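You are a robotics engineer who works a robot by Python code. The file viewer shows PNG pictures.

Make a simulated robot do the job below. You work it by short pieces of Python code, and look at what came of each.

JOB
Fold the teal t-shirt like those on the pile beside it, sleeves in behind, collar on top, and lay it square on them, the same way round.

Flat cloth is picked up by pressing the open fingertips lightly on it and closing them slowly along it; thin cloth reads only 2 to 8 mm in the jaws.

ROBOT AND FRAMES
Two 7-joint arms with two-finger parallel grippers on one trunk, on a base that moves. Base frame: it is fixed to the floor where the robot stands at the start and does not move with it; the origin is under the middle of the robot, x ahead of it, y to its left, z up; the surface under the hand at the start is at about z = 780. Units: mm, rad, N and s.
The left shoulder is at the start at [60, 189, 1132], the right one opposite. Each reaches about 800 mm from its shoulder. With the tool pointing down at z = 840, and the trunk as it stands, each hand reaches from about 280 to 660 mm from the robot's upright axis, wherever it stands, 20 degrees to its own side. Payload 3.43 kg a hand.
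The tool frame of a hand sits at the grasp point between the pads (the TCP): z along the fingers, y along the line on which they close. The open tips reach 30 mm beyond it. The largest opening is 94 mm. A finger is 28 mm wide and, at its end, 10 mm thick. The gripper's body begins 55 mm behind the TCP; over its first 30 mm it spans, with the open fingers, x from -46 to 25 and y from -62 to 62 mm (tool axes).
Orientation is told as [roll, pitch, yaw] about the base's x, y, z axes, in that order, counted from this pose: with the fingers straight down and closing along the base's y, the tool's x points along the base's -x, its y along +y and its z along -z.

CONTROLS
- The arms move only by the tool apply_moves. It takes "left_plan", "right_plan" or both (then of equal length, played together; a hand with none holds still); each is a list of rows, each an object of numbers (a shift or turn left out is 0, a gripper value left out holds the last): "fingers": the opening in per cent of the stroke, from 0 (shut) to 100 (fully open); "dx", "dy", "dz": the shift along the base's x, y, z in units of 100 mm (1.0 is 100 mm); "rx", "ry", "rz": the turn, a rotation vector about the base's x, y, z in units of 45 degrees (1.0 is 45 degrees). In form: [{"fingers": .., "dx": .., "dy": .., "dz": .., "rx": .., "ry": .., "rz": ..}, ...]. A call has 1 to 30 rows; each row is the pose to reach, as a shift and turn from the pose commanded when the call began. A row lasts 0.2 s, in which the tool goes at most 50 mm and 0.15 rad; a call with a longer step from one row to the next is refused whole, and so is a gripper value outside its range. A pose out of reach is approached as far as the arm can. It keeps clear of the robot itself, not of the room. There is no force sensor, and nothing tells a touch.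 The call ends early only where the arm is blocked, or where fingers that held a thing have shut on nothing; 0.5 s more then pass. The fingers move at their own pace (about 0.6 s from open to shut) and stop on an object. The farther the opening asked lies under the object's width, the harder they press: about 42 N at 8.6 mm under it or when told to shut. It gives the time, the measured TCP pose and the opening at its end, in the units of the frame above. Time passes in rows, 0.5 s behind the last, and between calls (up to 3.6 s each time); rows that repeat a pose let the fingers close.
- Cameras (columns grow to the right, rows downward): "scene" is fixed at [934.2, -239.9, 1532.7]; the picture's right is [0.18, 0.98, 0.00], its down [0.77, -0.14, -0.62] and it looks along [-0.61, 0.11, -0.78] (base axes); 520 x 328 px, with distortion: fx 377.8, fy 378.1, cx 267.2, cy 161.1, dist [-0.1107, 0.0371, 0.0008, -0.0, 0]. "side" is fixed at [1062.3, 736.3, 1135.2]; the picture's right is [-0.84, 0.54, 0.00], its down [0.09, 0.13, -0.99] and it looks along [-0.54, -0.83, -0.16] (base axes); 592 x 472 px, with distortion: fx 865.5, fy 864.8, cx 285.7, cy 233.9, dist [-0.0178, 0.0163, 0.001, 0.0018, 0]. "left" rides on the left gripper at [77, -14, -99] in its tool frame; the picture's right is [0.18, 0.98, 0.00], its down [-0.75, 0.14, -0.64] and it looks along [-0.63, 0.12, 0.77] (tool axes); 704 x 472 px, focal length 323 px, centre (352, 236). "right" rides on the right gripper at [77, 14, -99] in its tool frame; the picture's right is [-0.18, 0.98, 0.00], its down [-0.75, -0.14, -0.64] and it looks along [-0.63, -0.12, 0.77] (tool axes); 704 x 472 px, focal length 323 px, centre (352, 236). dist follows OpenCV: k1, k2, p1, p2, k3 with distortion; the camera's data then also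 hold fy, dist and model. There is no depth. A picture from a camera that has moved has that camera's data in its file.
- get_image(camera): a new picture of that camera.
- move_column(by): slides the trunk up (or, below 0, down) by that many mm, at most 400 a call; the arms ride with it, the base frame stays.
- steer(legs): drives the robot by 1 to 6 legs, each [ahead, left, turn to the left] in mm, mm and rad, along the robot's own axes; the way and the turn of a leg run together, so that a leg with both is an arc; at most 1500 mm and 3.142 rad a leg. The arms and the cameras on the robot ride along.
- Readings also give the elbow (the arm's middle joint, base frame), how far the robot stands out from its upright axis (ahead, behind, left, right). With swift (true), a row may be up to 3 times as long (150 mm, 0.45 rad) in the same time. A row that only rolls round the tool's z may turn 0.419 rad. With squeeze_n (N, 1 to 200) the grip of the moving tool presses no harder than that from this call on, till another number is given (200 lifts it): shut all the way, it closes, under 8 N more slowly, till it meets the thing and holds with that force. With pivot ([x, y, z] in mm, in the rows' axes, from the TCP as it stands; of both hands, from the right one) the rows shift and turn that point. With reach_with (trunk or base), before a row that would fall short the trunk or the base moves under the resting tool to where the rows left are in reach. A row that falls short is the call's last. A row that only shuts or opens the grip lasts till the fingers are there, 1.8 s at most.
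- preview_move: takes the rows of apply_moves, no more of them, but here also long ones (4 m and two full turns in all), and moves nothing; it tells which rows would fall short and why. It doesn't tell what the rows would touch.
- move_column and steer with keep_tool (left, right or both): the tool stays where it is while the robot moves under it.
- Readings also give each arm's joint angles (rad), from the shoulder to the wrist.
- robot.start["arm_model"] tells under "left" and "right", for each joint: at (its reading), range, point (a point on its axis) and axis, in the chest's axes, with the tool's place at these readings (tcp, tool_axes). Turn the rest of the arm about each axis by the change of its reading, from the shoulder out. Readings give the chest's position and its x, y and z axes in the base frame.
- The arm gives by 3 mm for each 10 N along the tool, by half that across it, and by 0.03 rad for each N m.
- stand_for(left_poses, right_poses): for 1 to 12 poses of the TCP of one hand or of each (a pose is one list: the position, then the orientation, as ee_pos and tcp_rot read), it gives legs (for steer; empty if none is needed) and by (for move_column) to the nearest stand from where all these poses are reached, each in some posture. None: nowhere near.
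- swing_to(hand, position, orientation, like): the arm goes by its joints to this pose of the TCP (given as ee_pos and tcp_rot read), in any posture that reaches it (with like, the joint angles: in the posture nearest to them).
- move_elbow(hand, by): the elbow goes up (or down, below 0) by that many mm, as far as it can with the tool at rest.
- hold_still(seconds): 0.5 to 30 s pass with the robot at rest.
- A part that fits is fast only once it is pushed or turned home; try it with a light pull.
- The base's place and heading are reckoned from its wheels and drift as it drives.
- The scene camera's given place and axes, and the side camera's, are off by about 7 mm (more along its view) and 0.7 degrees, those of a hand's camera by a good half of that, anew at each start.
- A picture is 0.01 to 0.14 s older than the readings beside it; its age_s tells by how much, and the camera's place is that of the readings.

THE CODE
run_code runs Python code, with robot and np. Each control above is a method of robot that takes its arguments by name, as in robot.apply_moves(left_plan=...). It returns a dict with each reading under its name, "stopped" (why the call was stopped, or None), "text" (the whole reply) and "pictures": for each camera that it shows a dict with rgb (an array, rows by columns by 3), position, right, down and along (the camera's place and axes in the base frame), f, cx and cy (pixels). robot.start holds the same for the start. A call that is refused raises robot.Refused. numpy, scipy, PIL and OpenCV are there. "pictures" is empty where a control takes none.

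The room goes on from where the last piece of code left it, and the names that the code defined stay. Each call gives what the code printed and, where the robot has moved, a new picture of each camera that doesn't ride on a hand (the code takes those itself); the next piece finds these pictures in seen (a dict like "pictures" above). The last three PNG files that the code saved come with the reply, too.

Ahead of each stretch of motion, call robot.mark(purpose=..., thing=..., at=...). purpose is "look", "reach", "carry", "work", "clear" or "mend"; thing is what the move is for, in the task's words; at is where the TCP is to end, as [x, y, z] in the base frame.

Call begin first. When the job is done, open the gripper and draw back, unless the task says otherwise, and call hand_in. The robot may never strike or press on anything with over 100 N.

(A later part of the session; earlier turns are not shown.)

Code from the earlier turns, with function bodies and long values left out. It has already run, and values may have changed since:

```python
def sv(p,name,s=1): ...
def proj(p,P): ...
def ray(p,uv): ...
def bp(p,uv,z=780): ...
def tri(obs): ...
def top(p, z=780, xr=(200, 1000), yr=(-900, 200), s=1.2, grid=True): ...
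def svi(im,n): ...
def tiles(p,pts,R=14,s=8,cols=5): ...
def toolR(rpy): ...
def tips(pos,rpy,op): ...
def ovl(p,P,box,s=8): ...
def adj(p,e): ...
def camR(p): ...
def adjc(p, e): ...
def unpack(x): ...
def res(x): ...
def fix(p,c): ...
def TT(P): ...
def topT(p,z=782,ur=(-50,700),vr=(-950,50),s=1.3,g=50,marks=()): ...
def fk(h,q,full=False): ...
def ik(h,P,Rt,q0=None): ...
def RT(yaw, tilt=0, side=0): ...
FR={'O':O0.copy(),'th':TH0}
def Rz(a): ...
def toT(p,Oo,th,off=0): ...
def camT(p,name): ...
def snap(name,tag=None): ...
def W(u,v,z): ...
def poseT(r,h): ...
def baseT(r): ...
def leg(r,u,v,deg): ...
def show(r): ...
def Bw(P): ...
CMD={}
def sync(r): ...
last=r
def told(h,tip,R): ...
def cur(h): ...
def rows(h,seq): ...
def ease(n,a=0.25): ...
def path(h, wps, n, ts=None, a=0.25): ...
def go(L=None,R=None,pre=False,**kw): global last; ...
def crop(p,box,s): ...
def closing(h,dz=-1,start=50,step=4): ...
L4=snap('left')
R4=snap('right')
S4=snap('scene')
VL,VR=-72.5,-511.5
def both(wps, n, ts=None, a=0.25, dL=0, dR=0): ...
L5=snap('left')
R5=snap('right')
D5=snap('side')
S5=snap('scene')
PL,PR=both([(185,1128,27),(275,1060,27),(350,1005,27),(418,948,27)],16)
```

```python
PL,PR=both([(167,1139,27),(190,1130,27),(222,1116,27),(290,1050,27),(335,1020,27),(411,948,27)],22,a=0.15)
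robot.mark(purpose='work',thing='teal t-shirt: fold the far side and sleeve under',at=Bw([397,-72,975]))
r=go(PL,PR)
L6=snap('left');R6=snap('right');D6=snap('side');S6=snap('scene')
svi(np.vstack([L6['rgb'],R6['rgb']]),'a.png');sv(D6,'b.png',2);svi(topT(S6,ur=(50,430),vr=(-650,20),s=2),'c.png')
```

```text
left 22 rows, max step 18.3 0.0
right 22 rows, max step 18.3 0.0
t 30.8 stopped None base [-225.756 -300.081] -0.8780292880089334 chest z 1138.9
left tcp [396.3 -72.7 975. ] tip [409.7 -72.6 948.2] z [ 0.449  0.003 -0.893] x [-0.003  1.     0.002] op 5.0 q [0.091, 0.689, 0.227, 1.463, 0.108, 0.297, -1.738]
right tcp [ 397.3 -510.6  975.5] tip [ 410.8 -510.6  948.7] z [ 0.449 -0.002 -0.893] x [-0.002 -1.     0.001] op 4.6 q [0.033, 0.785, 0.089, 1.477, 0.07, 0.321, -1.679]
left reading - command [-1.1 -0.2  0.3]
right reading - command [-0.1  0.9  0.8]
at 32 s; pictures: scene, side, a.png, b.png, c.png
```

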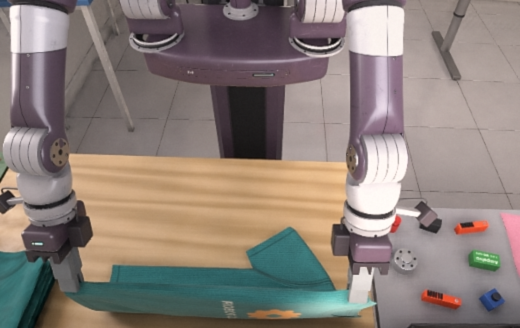

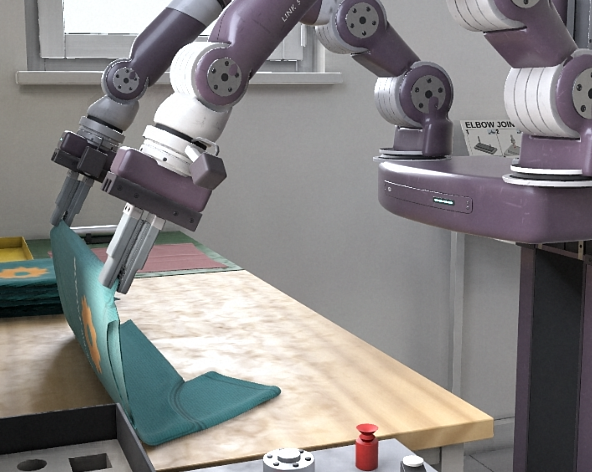

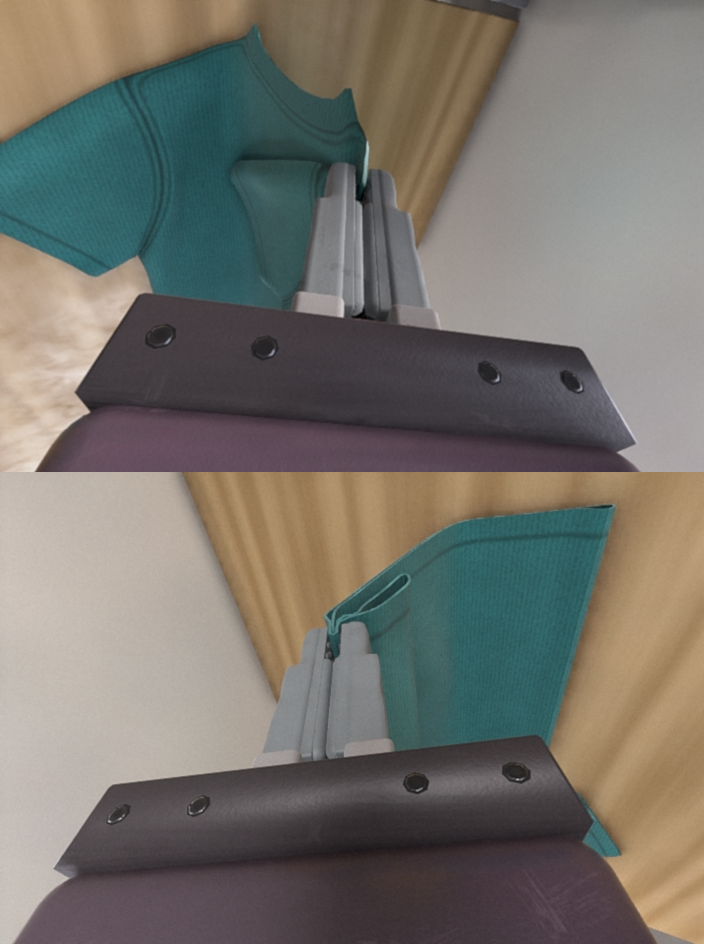

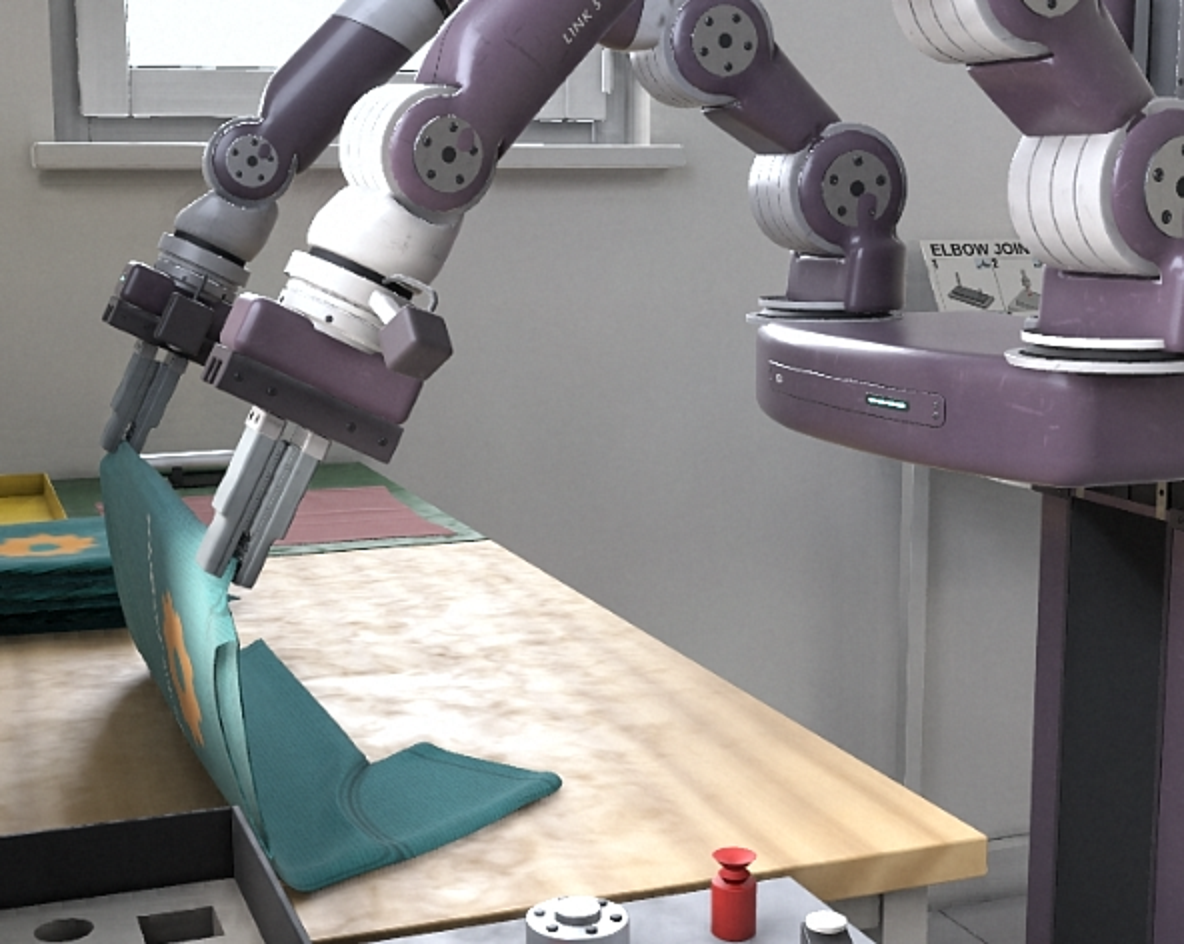

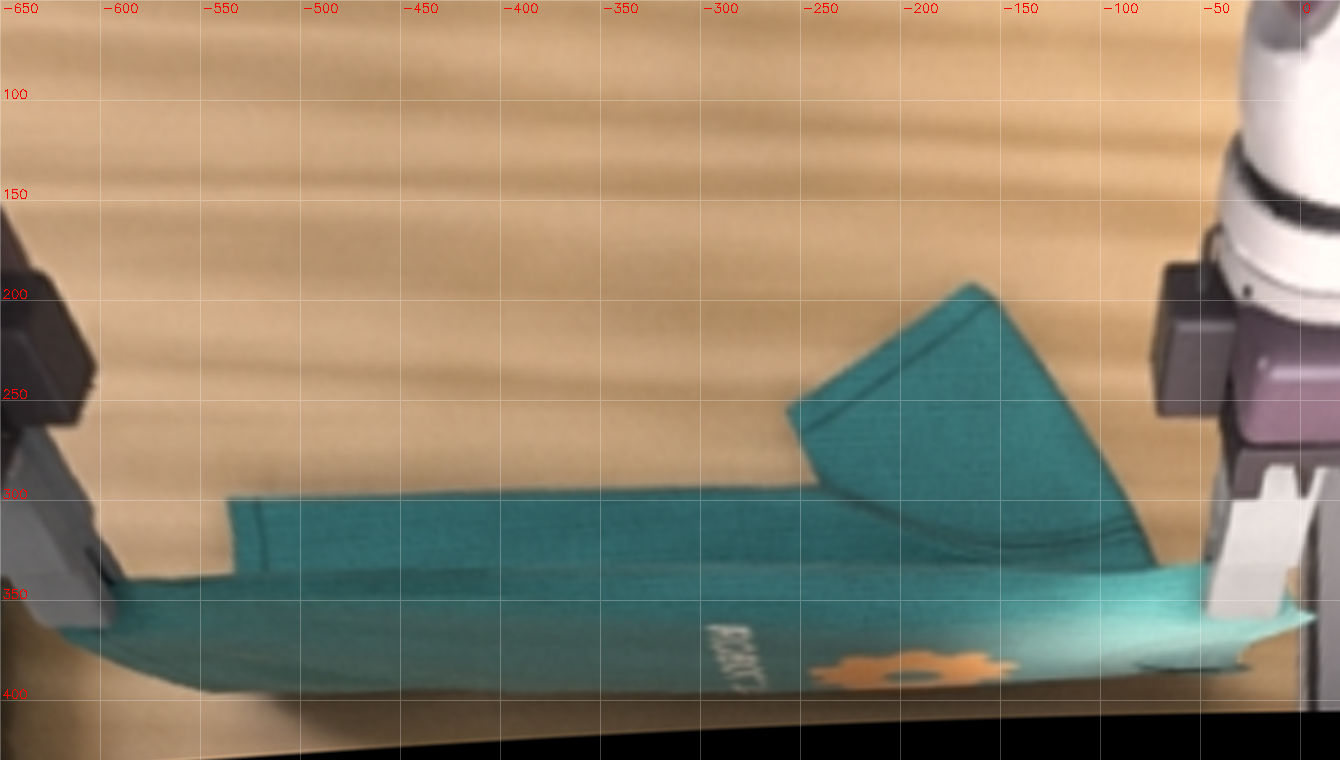

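```python
wp=[(392,946,28),(365,929,30),(280,847,40),(250,831,43),(216,809,45)]
PL=path('left',[([u-9*min(1,(411-u)/120),VL,z],RT(-90,t),None) for u,z,t in wp],22,a=0.15)
PR=path('right',[([u,VR,z],RT(90,t),None) for u,z,t in wp],22,a=0.15)
robot.mark(purpose='work',thing='teal t-shirt: lay the front over both sides',at=Bw([172,-72,820]))
r=go(PL,PR)
L7=snap('left');R7=snap('right');D7=snap('side');S7=snap('scene')
svi(np.vstack([L7['rgb'],R7['rgb']]),'a.png');svi(crop(D7,(0,260,440,472),3),'b.png');svi(topT(S7,z=788,ur=(50,430),vr=(-650,20),s=2),'c.png')
```

```text
left 22 rows, max step 14.0 0.02
right 22 rows, max step 13.7 0.02
t 34.7 stopped None base [-225.756 -300.081] -0.8780292880089334 chest z 1137.9
left tcp [288.8 -72.1 903. ] tip [306.2 -72.2 878.6] z [ 0.582 -0.002 -0.813] x [-0.003  1.    -0.005] op 5.0 q [0.127, -0.133, 1.667, 0.969, 1.292, 0.072, -2.95]
right tcp [ 289.6 -511.2  896.8] tip [ 307.4 -511.3  872.6] z [ 0.593 -0.001 -0.805] x [-0.002 -1.     0.   ] op 4.6 q [0.054, -0.063, 1.655, 0.906, 1.395, 0.042, -3.019]
left reading - command [103.    0.4  72.8]
right reading - command [94.8  0.3 66.6]
at 35 s; pictures: scene, side, a.png, b.png, c.png
```

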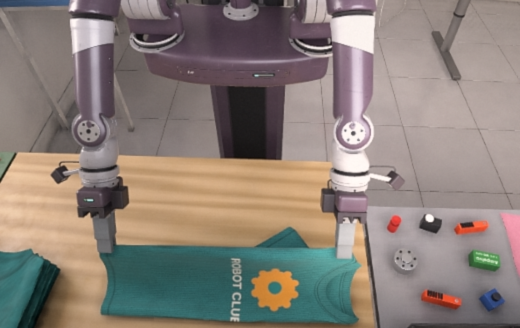

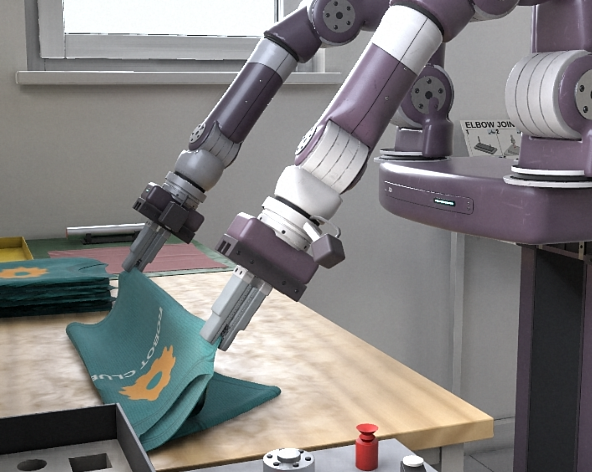

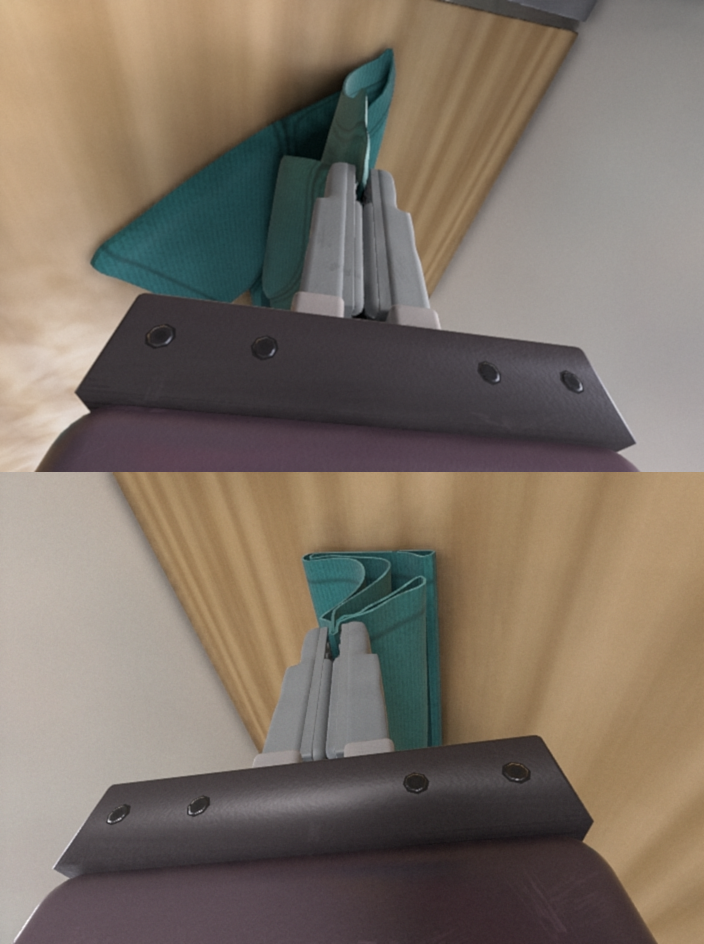

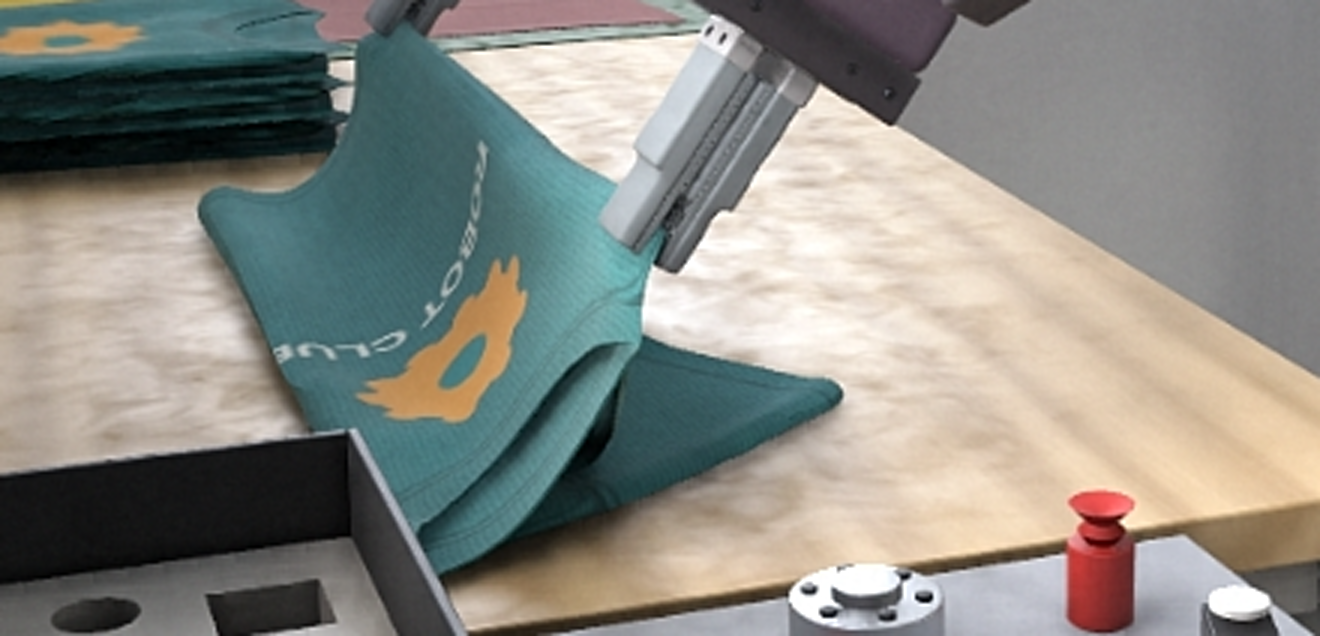

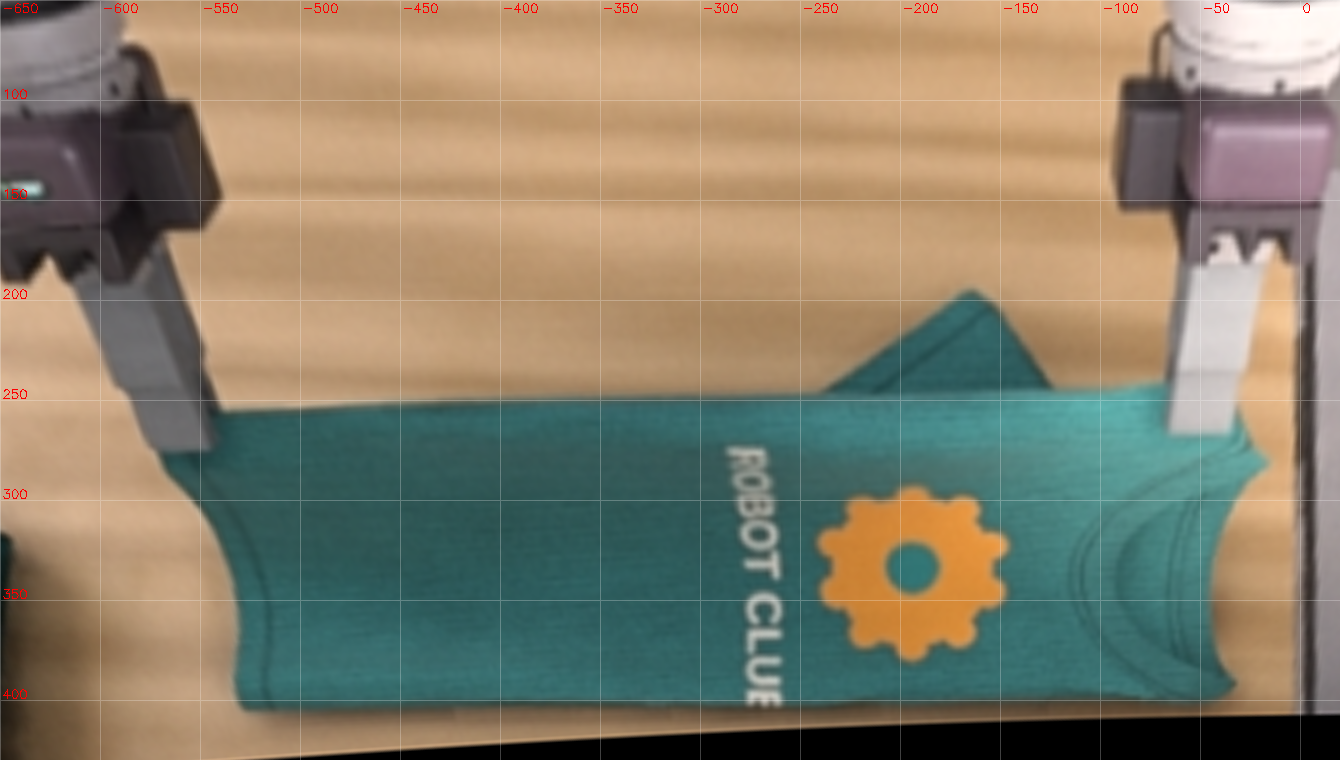

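```python
print(last['text'][:900])
sync(last)
def plan2(wp,n,dl=-9,a=0.2):
    return path('left',[([u+dl,VL,z],RT(-90,t),None) for u,z,t in wp],n,a=a),path('right',[([u,VR,z],RT(90,t),None) for u,z,t in wp],n,a=a)
for tl in ([30,25,20],[36,40,45],[25,15,8]):
    print(tl);go(*plan2([(280,847,tl[0]),(250,831,tl[1]),(216,809,tl[2])],12),pre=True)
```

```text
time: 34.7
left_ee_pos: [635.0, -52.7, 902.5]
left_tcp_rot: [0.621, -0.005, -1.782]
left_opening: 5.0
left_joint angles: [0.127, -0.133, 1.667, 0.969, 1.292, 0.072, -2.95]
left_elbow: [329.0, -6.9, 1267.2]
left hand out of reach, approached as far as the arm can: row 12 (row 12: joint 3, 7 at its end (1 is at the shoulder); short by 11.0 mm and 0.017 rad)
right_ee_pos: [549.2, -481.9, 897.3]
right_tcp_rot: [-0.635, 0.0, 1.354]
right_opening: 4.6
right_joint angles: [0.054, -0.063, 1.655, 0.906, 1.395, 0.042, -3.019]
right_elbow: [247.1, -402.1, 1259.0]
right hand out of reach, approached as far as the arm can: row 12 (row 12: joint 3, 7 at its end (1 is at the shoulder); short by 4.0 mm and 0.017 rad)
left joints allow a turn about the tool's z of: [0.175, -6.283]
right joints allow a turn about the tool's z of: [6.283, -0.349]
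trunk travel left (down, up): [-711.0, 279.0]
robot x, y, he
[30, 25, 20]
left 12 rows, max step 11.5 0.031
right 12 rows, max step 10.5 0.033
every row is in reach
[36, 40, 45]
left 12 rows, max step 13.1 0.026
right 12 rows, max step 12.0 0.024
left hand would fall short: row 2, 3, 4, 5, 6, 7, 8, 9, 10, 11, 12 (row 2: joint 3, 7 at its end (1 is at the shoulder); short by 9.0 mm and 0.017 rad; another posture of the arm reaches the last pose; with reach_with the robot looks for a place from which the rows are in reach)
right hand would fall short: row 2, 3, 4, 5, 6, 7, 8, 9, 10, 11, 12 (row 2: joint 3, 7 at its end (1 is at the shoulder); short by 7.0 mm and 0.0 rad; another posture of the arm reaches the last pose; with reach_with the robot looks for a place from which the rows are in reach)
[25, 15, 8]
left 12 rows, max step 11.2 0.063
right 12 rows, max step 10.3 0.06
every row is in reach
at 40 s; pictures: scene, side
```

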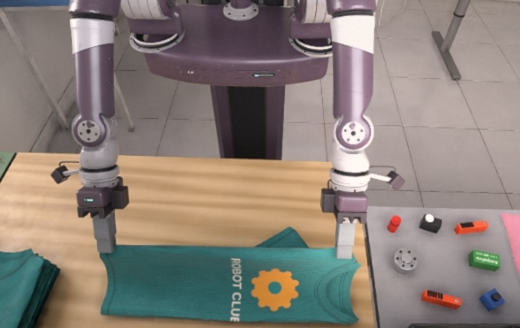

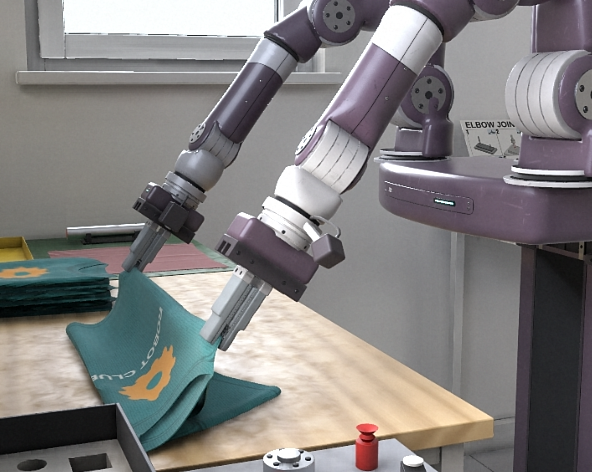

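```python
def camTCP(h):
    p=robot.get_image(camera=h)['pictures'][h];return p['position']
print(camTCP('left')-(CMD['left'][0]+CMD['left'][1]@[77,-14,-99]),camTCP('right')-(CMD['right'][0]+CMD['right'][1]@[77,14,-99]))
def chestT(r):
    Rb=Rz(-FR['th']);return Rb@(np.array(r['chest position'])-FR['O']),Rb@np.array(r['chest axes']).T
def ikT(h,tip,R,q0,ch=None):
    cp,cR=chestT(last) if ch is None else ch
    return ik(h,cR.T@(np.array(tip)-30*R[:,2]-cp),cR.T@R,q0)
for tl in ([26,20,14],[25,15,8]):
    PL,PR=plan2([(280,847,tl[0]),(250,831,tl[1]),(216,809,tl[2])],12)
    for h,P in(('left',PL),('right',PR)):
        q=last[h+'_joint angles']
        for i,(t,R,f) in enumerate(P):
            q,e=ikT(h,t,R,q)
            if i%2: print(tl,h,i,round(e,1),q.round(2))
```

```text
[ 0.338  0.695 -0.285] [-0.28   0.941  0.002]
[26, 20, 14] left 1 0.0 [ 0.13 -0.06  1.57  1.03  1.27  0.07 -2.94]
[26, 20, 14] left 3 0.0 [ 0.13  0.05  1.41  1.17  1.25  0.06 -2.92]
[26, 20, 14] left 5 0.0 [ 0.13  0.14  1.27  1.31  1.22  0.05 -2.9 ]
[26, 20, 14] left 7 0.0 [ 0.13  0.21  1.15  1.43  1.2   0.04 -2.89]
[26, 20, 14] left 9 0.0 [ 0.14  0.28  1.08  1.5   1.19  0.04 -2.88]
[26, 20, 14] left 11 0.0 [ 0.14  0.31  1.04  1.54  1.19  0.03 -2.88]
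[26, 20, 14] right 1 0.0 [ 0.05 -0.01  1.55  1.01  1.37  0.04 -2.99]
[26, 20, 14] right 3 0.0 [ 0.05  0.16  1.27  1.23  1.34  0.03 -2.97]
[26, 20, 14] right 5 0.0 [ 0.05  0.25  1.12  1.37  1.33  0.03 -2.96]
[26, 20, 14] right 7 0.0 [ 0.05  0.32  1.01  1.48  1.32  0.02 -2.96]
[26, 20, 14] right 9 0.0 [ 0.06  0.38  0.94  1.55  1.31  0.02 -2.95]
[26, 20, 14] right 11 0.0 [ 0.06  0.41  0.9   1.58  1.31  0.02 -2.95]
[25, 15, 8] left 1 0.0 [ 0.13 -0.05  1.55  1.04  1.27  0.07 -2.94]
[25, 15, 8] left 3 0.0 [ 0.13  0.08  1.35  1.21  1.24  0.06 -2.91]
[25, 15, 8] left 5 0.0 [ 0.13  0.27  1.04  1.45  1.19  0.04 -2.87]
[25, 15, 8] left 7 0.0 [ 0.13  0.52  0.62  1.73  1.14  0.03 -2.82]
[25, 15, 8] left 9 0.0 [ 0.13  0.66  0.42  1.87  1.12  0.02 -2.8 ]
[25, 15, 8] left 11 0.0 [ 0.13  0.75  0.3   1.95  1.1   0.02 -2.79]
[25, 15, 8] right 1 0.0 [ 0.05  0.01  1.53  1.02  1.37  0.04 -2.99]
[25, 15, 8] right 3 0.0 [ 0.05  0.2   1.2   1.28  1.34  0.03 -2.97]
[25, 15, 8] right 5 0.0 [ 0.05  0.43  0.81  1.56  1.31  0.02 -2.94]
[25, 15, 8] right 7 0.0 [ 0.05  0.68  0.38  1.84  1.27  0.02 -2.9 ]
[25, 15, 8] right 9 0.0 [ 0.05  0.86  0.08  2.02  1.24  0.01 -2.87]
[25, 15, 8] right 11 0.0 [ 0.05  1.03 -0.21  2.17  0.78  0.01 -2.42]
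at 43 s; pictures: none, as the robot has not moved
```

```python
def safe(L=None,R=None,**kw):
    p=go(L,R,pre=True)
    if 'every row is in reach' not in p['text']: return None
    return go(L,R,**kw)
r=safe(*plan2([(280,849,26),(250,833,19),(216,808,12)],13))
L7=snap('left');R7=snap('right');D7=snap('side');S7=snap('scene')
svi(np.vstack([L7['rgb'],R7['rgb']]),'a.png');svi(crop(D7,(0,260,440,472),3),'b.png');svi(topT(S7,z=788,ur=(50,430),vr=(-650,20),s=2),'c.png')
```

```text
left 13 rows, max step 10.4 0.041
right 13 rows, max step 9.6 0.052
every row is in reach
left 13 rows, max step 10.4 0.041
right 13 rows, max step 9.6 0.052
t 50.3 stopped None base [-225.756 -300.081] -0.8780292880089334 chest z 1137.7
left tcp [201.4 -72.6 838.1] tip [207.5 -72.5 808.7] z [ 0.205  0.005 -0.979] x [0.008 1.    0.007] op 5.0 q [0.126, 0.407, 0.874, 1.642, 1.105, 0.019, -2.791]
right tcp [ 211.  -511.7  837.3] tip [ 217.3 -511.6  808. ] z [ 0.211  0.002 -0.977] x [-0.    -1.    -0.002] op 4.6 q [0.058, 0.552, 0.667, 1.703, 1.241, 0.019, -2.882]
left reading - command [ 0.6 -0.1  0.8]
right reading - command [ 1.2 -0.2 -0. ]
at 51 s; pictures: scene, side, a.png, b.png, c.png
```

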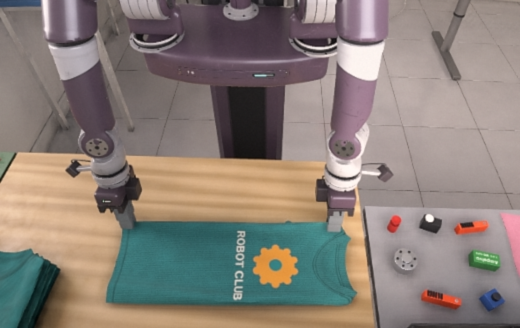

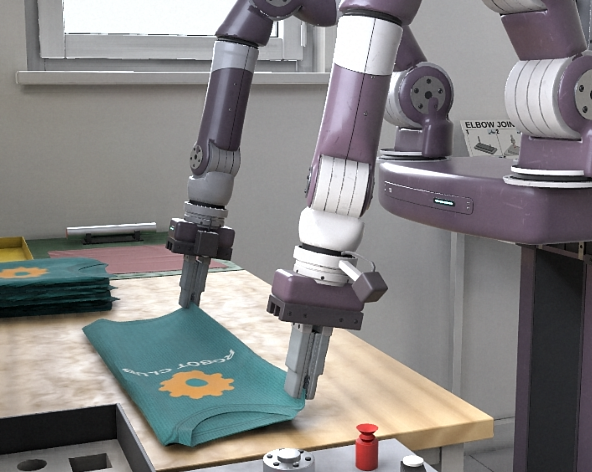

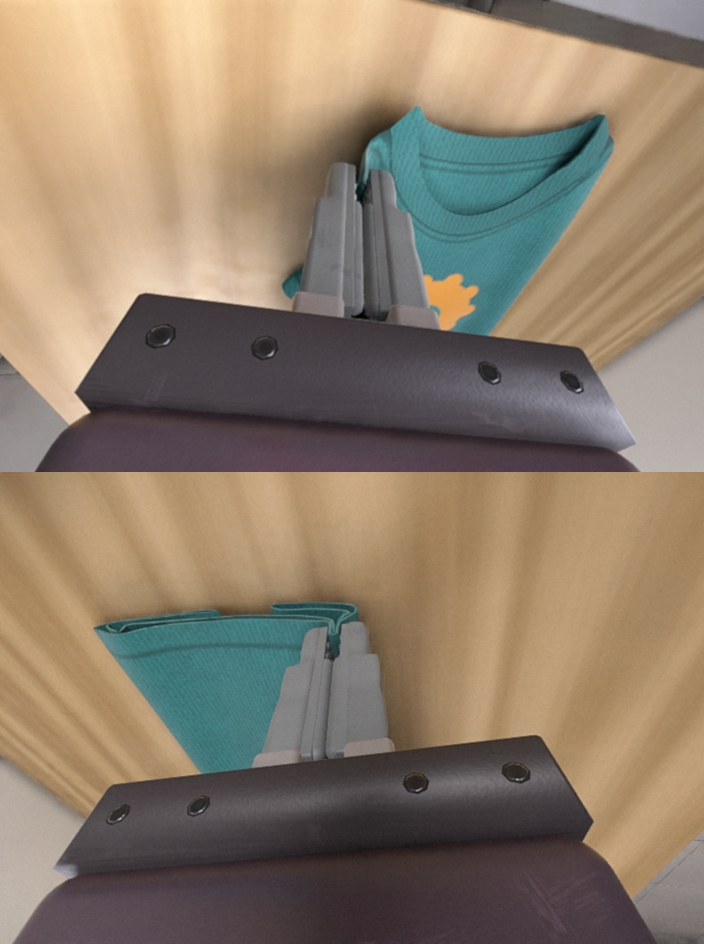

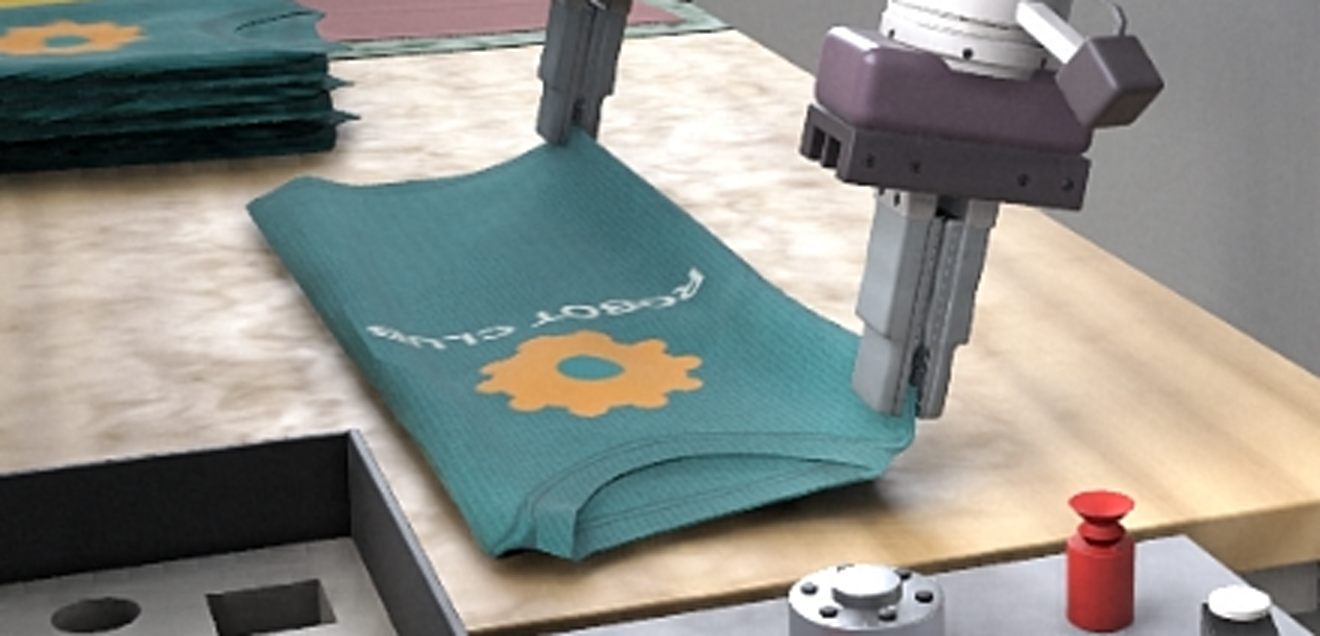

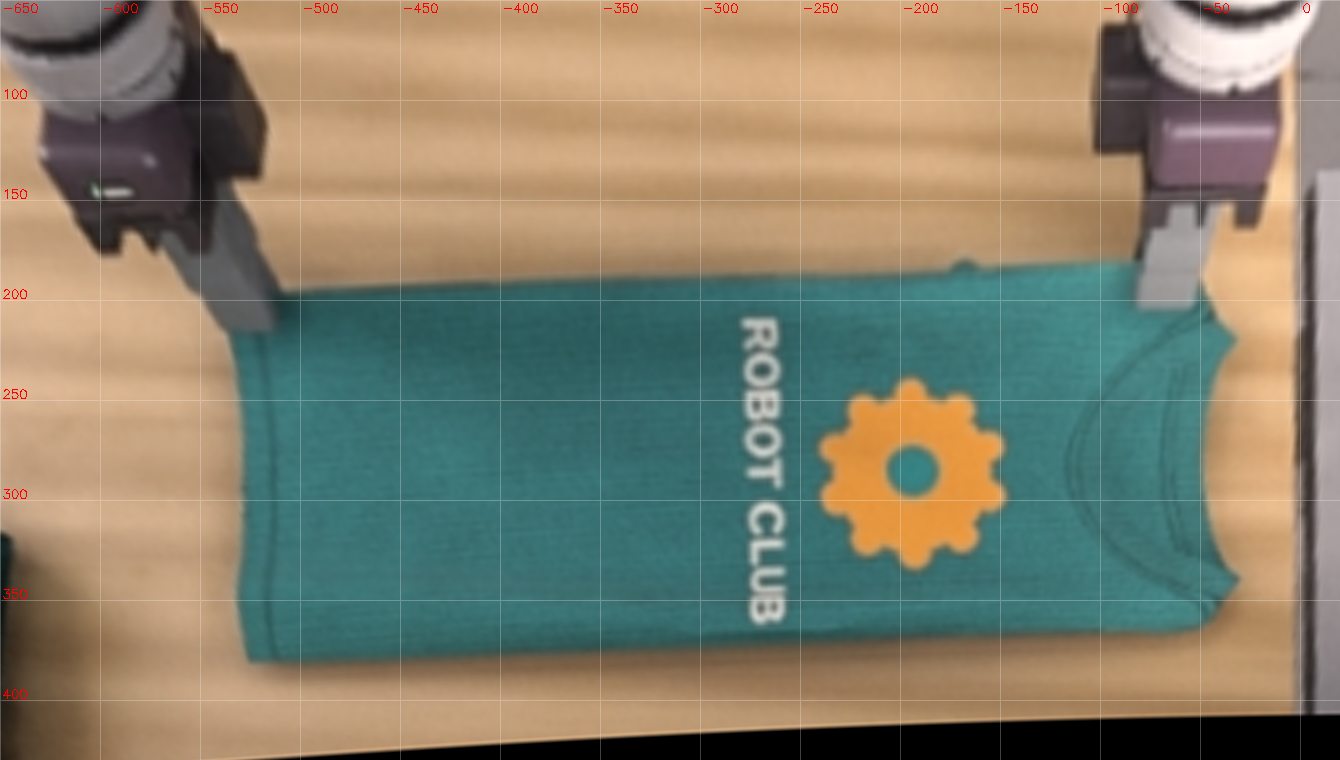

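```python
svi(np.vstack([crop(R7,(80,110,400,200),4),crop(L7,(340,90,660,200),4)]),'a.png')
svi(np.vstack([crop(S7,(90,200,370,320),5)]),'b.png')
svi(crop(D7,(70,290,330,460),5),'c.png')
for n,(u,v),z in [('seam2',(220,139),782),('seam1',(272,134),782),('F',(95,157),790)]: print(n,bp(R7,(u,v),z))
print('before',bp(R6,(612,34),782))
```

```text
seam2 [ 291.445 -524.903  782.   ]
seam1 [ 259.016 -525.056  782.   ]
F [ 377.346 -523.93   790.   ]
before [ 304.738 -524.266  782.   ]
at 51 s; pictures: a.png, b.png, c.png
```

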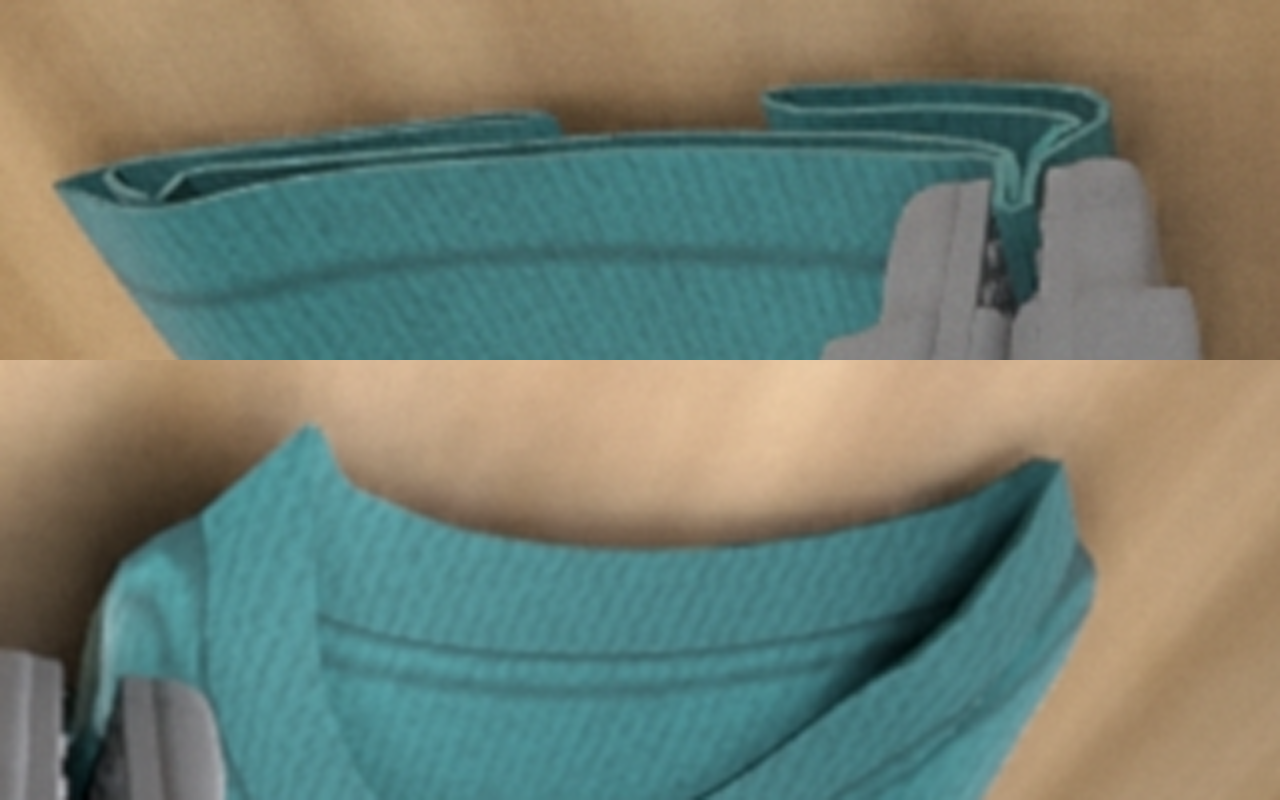

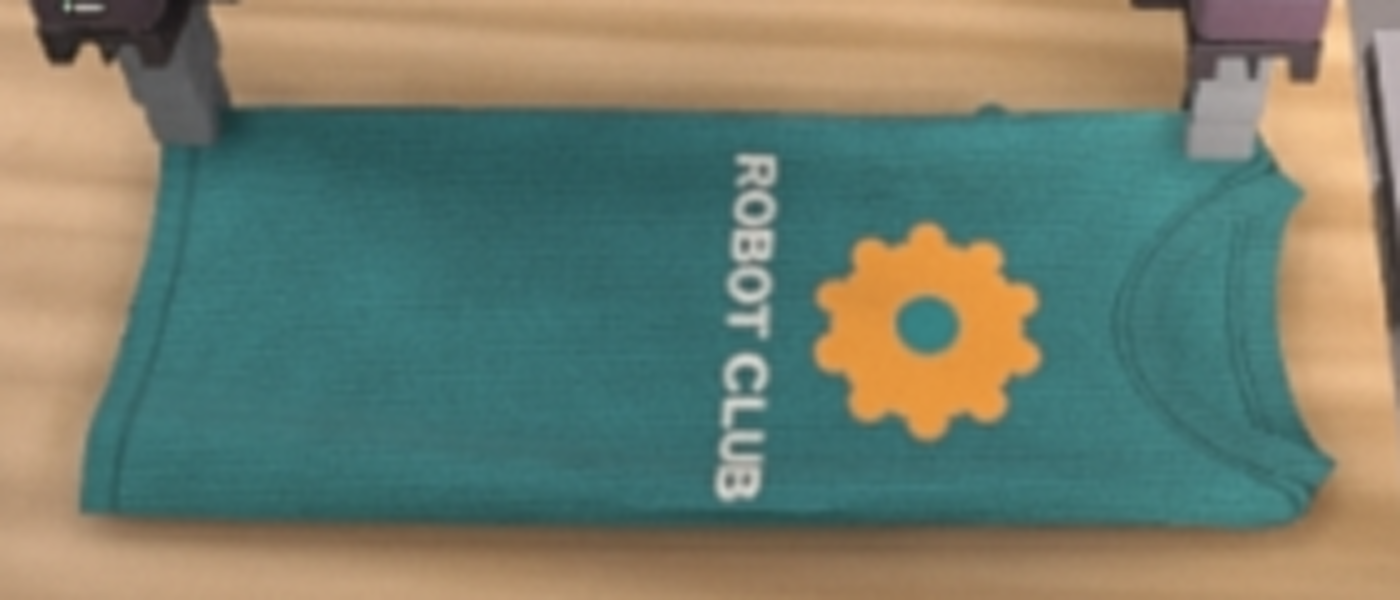

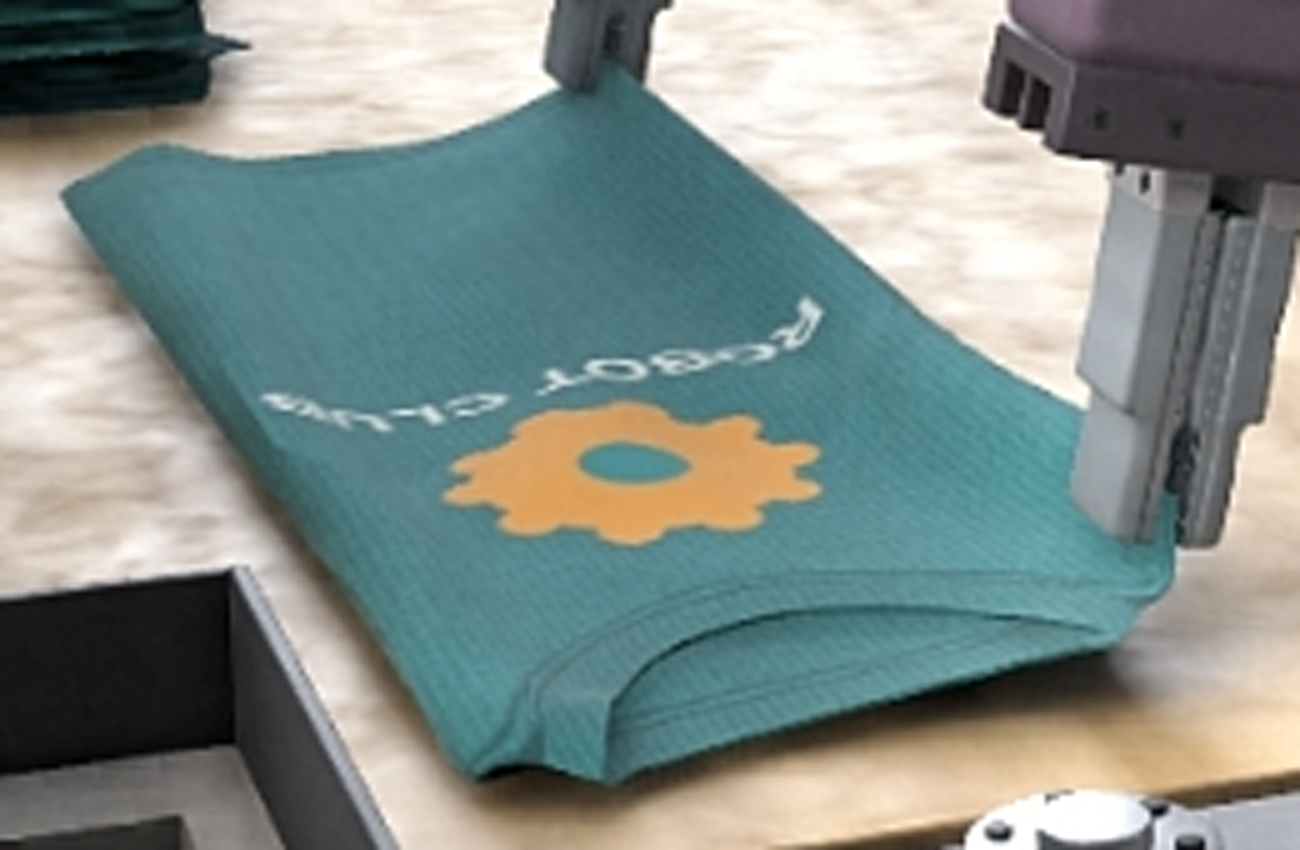

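```python
robot.mark(purpose='mend',thing='teal t-shirt: move the far fold out to the width of the pile',at=Bw([344,-72,1012]))
r=safe(*plan2([(255,845,15),(315,905,19),(366,985,24)],14,dl=-10))
L8=snap('left');R8=snap('right');D8=snap('side');S8=snap('scene')
svi(np.vstack([L8['rgb'],R8['rgb']]),'a.png');svi(crop(D8,(0,160,440,472),3),'b.png');svi(topT(S8,z=782,ur=(50,430),vr=(-650,20),s=2),'c.png')
```

```text
left 14 rows, max step 19.7 0.019
right 14 rows, max step 19.8 0.019
every row is in reach
left 14 rows, max step 19.7 0.019
right 14 rows, max step 19.8 0.019
t 53.8 stopped None base [-225.756 -300.081] -0.8780292880089334 chest z 1137.8
left tcp [ 344.8  -72.2 1012.9] tip [357.  -72.1 985.5] z [ 0.407  0.001 -0.913] x [0.004 1.    0.003] op 5.0 q [0.101, 0.721, -0.215, 1.908, 0.11, 0.311, -1.759]
right tcp [ 354.  -511.8 1011.9] tip [ 366.2 -511.7  984.5] z [ 0.409  0.005 -0.913] x [ 0.002 -1.    -0.005] op 4.6 q [0.042, 0.803, -0.279, 1.838, 0.08, 0.36, -1.698]
left reading - command [1.  0.3 0.5]
right reading - command [ 0.2 -0.3 -0.5]
at 54 s; pictures: scene, side, a.png, b.png, c.png
```

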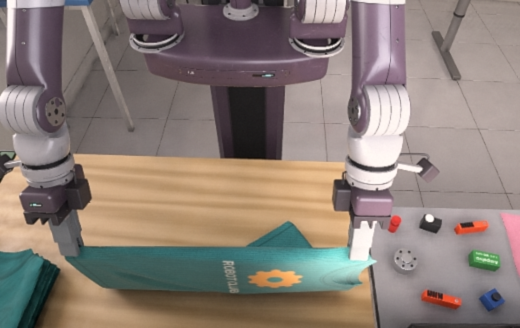

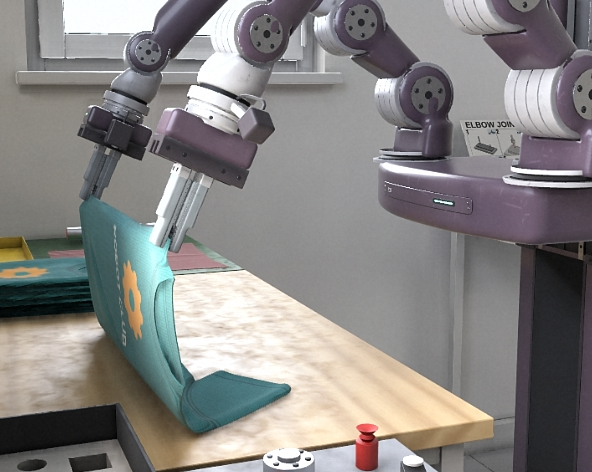

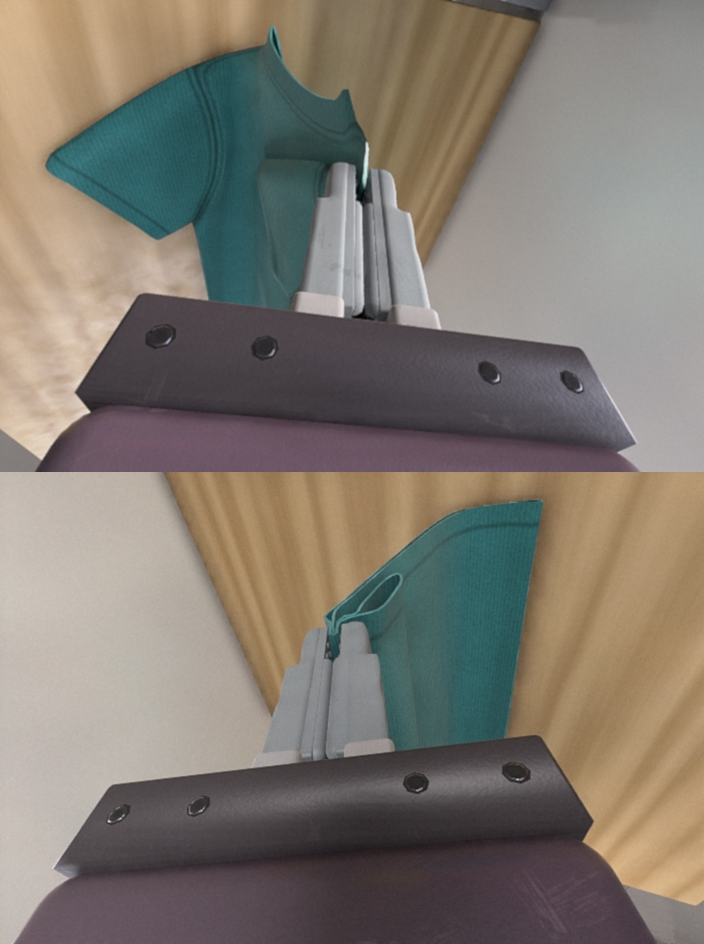

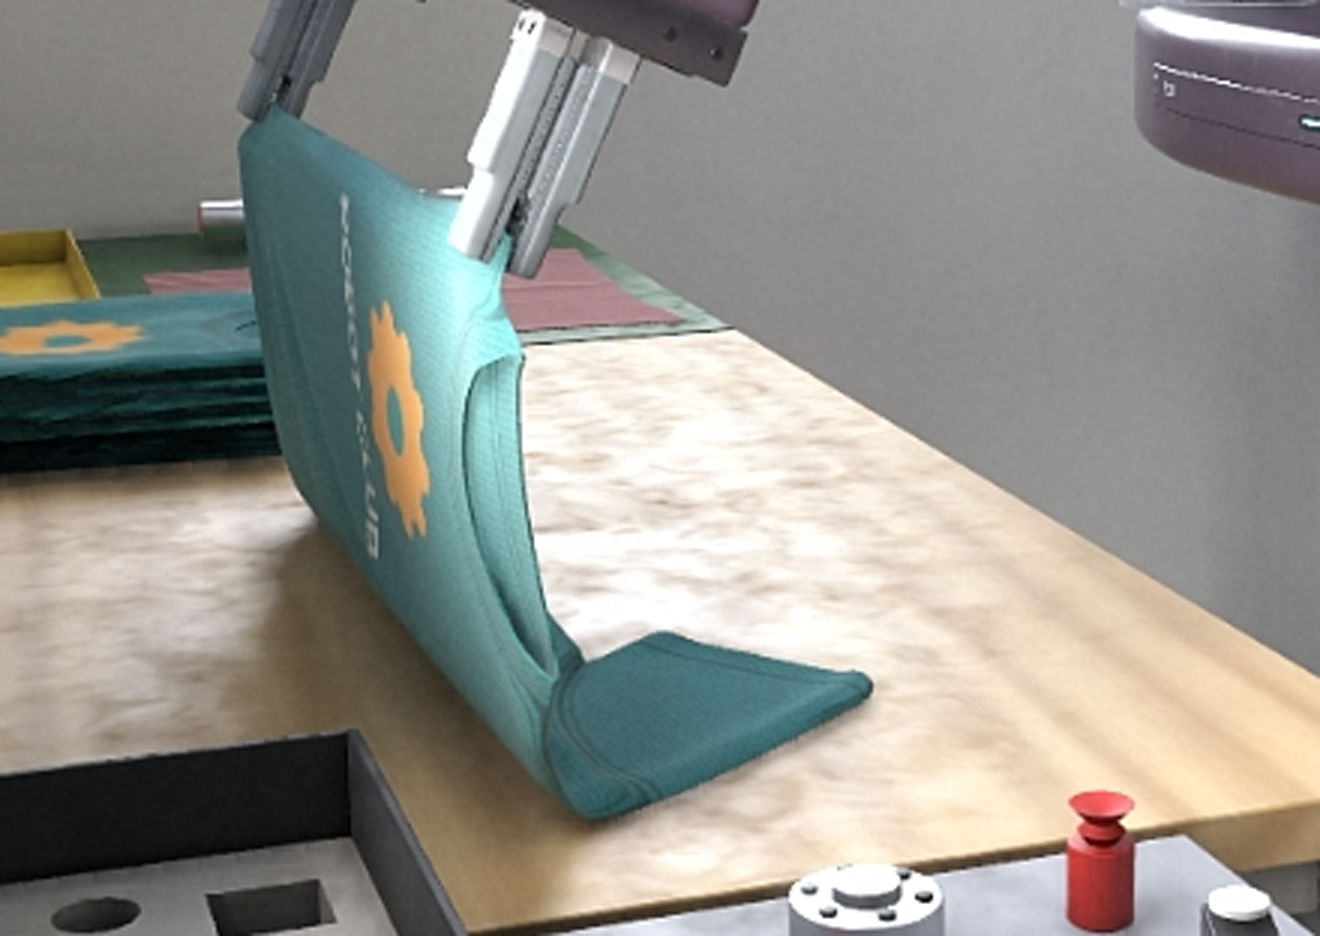

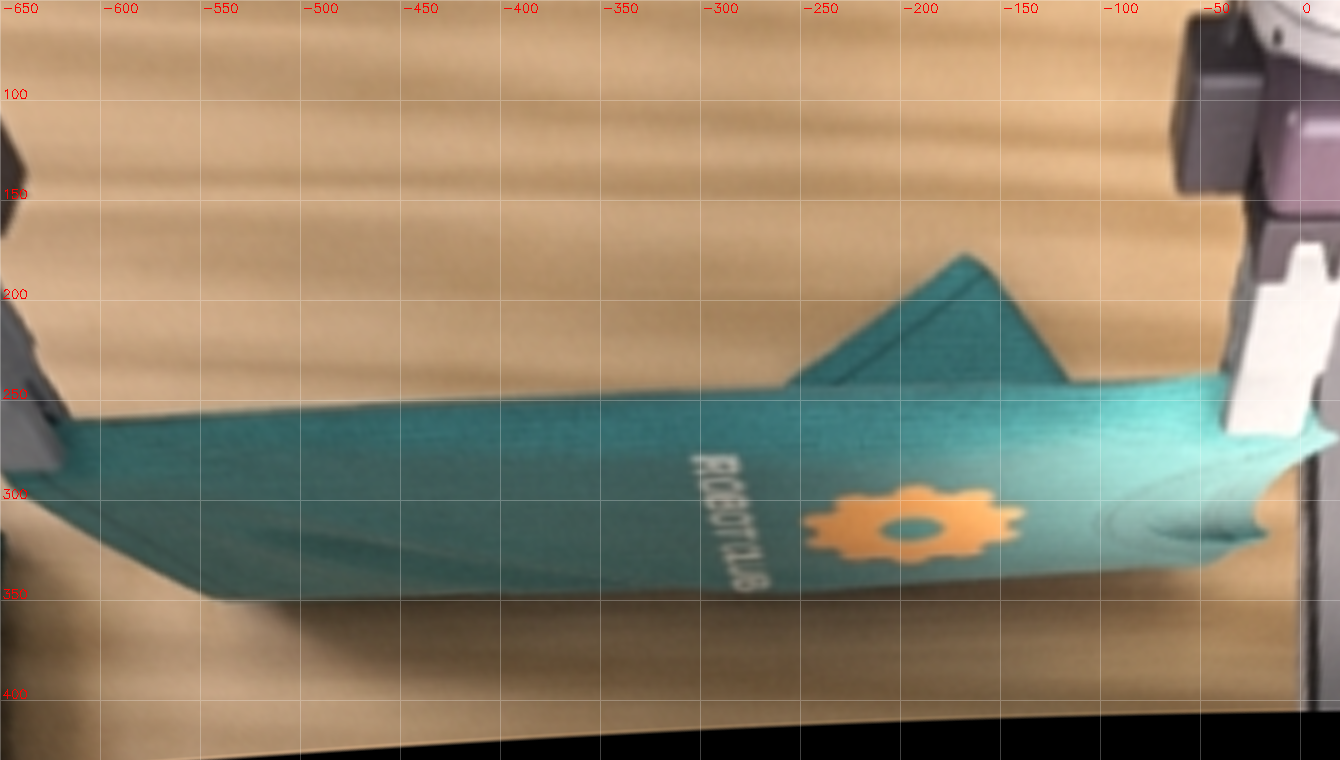

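```python
print(bp(R8,(542,28),782),bp(L8,(46,165),784),bp(L8,(192,222),782))
robot.mark(purpose='work',thing='teal t-shirt: lay the front over both sides',at=Bw([161,-72,838]))
r=safe(*plan2([(323,944,25),(302,931,25),(238,849,22),(209,833,17),(177,808,10)],23,dl=-10,a=0.15))
L9=snap('left');R9=snap('right');D9=snap('side');S9=snap('scene')
svi(np.vstack([L9['rgb'],R9['rgb']]),'a.png');svi(crop(D9,(0,260,440,472),3),'b.png');svi(topT(S9,z=790,ur=(50,430),vr=(-650,20),s=2),'c.png')
```

```text
[ 291.01  -524.267  782.   ] [ 182.76  -164.659  784.   ] [ 282.394 -240.196  782.   ]
left 23 rows, max step 13.4 0.039
right 23 rows, max step 13.4 0.039
every row is in reach
left 23 rows, max step 13.4 0.039
right 23 rows, max step 13.4 0.039
t 59.5 stopped None base [-225.756 -300.081] -0.8780292880089334 chest z 1128.0
left tcp [162.8 -72.8 838.2] tip [167.9 -72.7 808.6] z [ 0.17   0.002 -0.985] x [0.008 1.    0.003] op 5.0 q [0.14, 0.253, 0.993, 1.707, 0.859, 0.026, -2.557]
right tcp [ 172.2 -511.2  837.3] tip [ 177.5 -511.2  807.8] z [ 0.177  0.001 -0.984] x [ 0.005 -1.     0.   ] op 4.6 q [0.063, 0.37, 0.845, 1.73, 0.714, 0.023, -2.367]
left reading - command [ 1.  -0.3  0.7]
right reading - command [ 0.4  0.3 -0.2]
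at 60 s; pictures: scene, side, a.png, b.png, c.png
```

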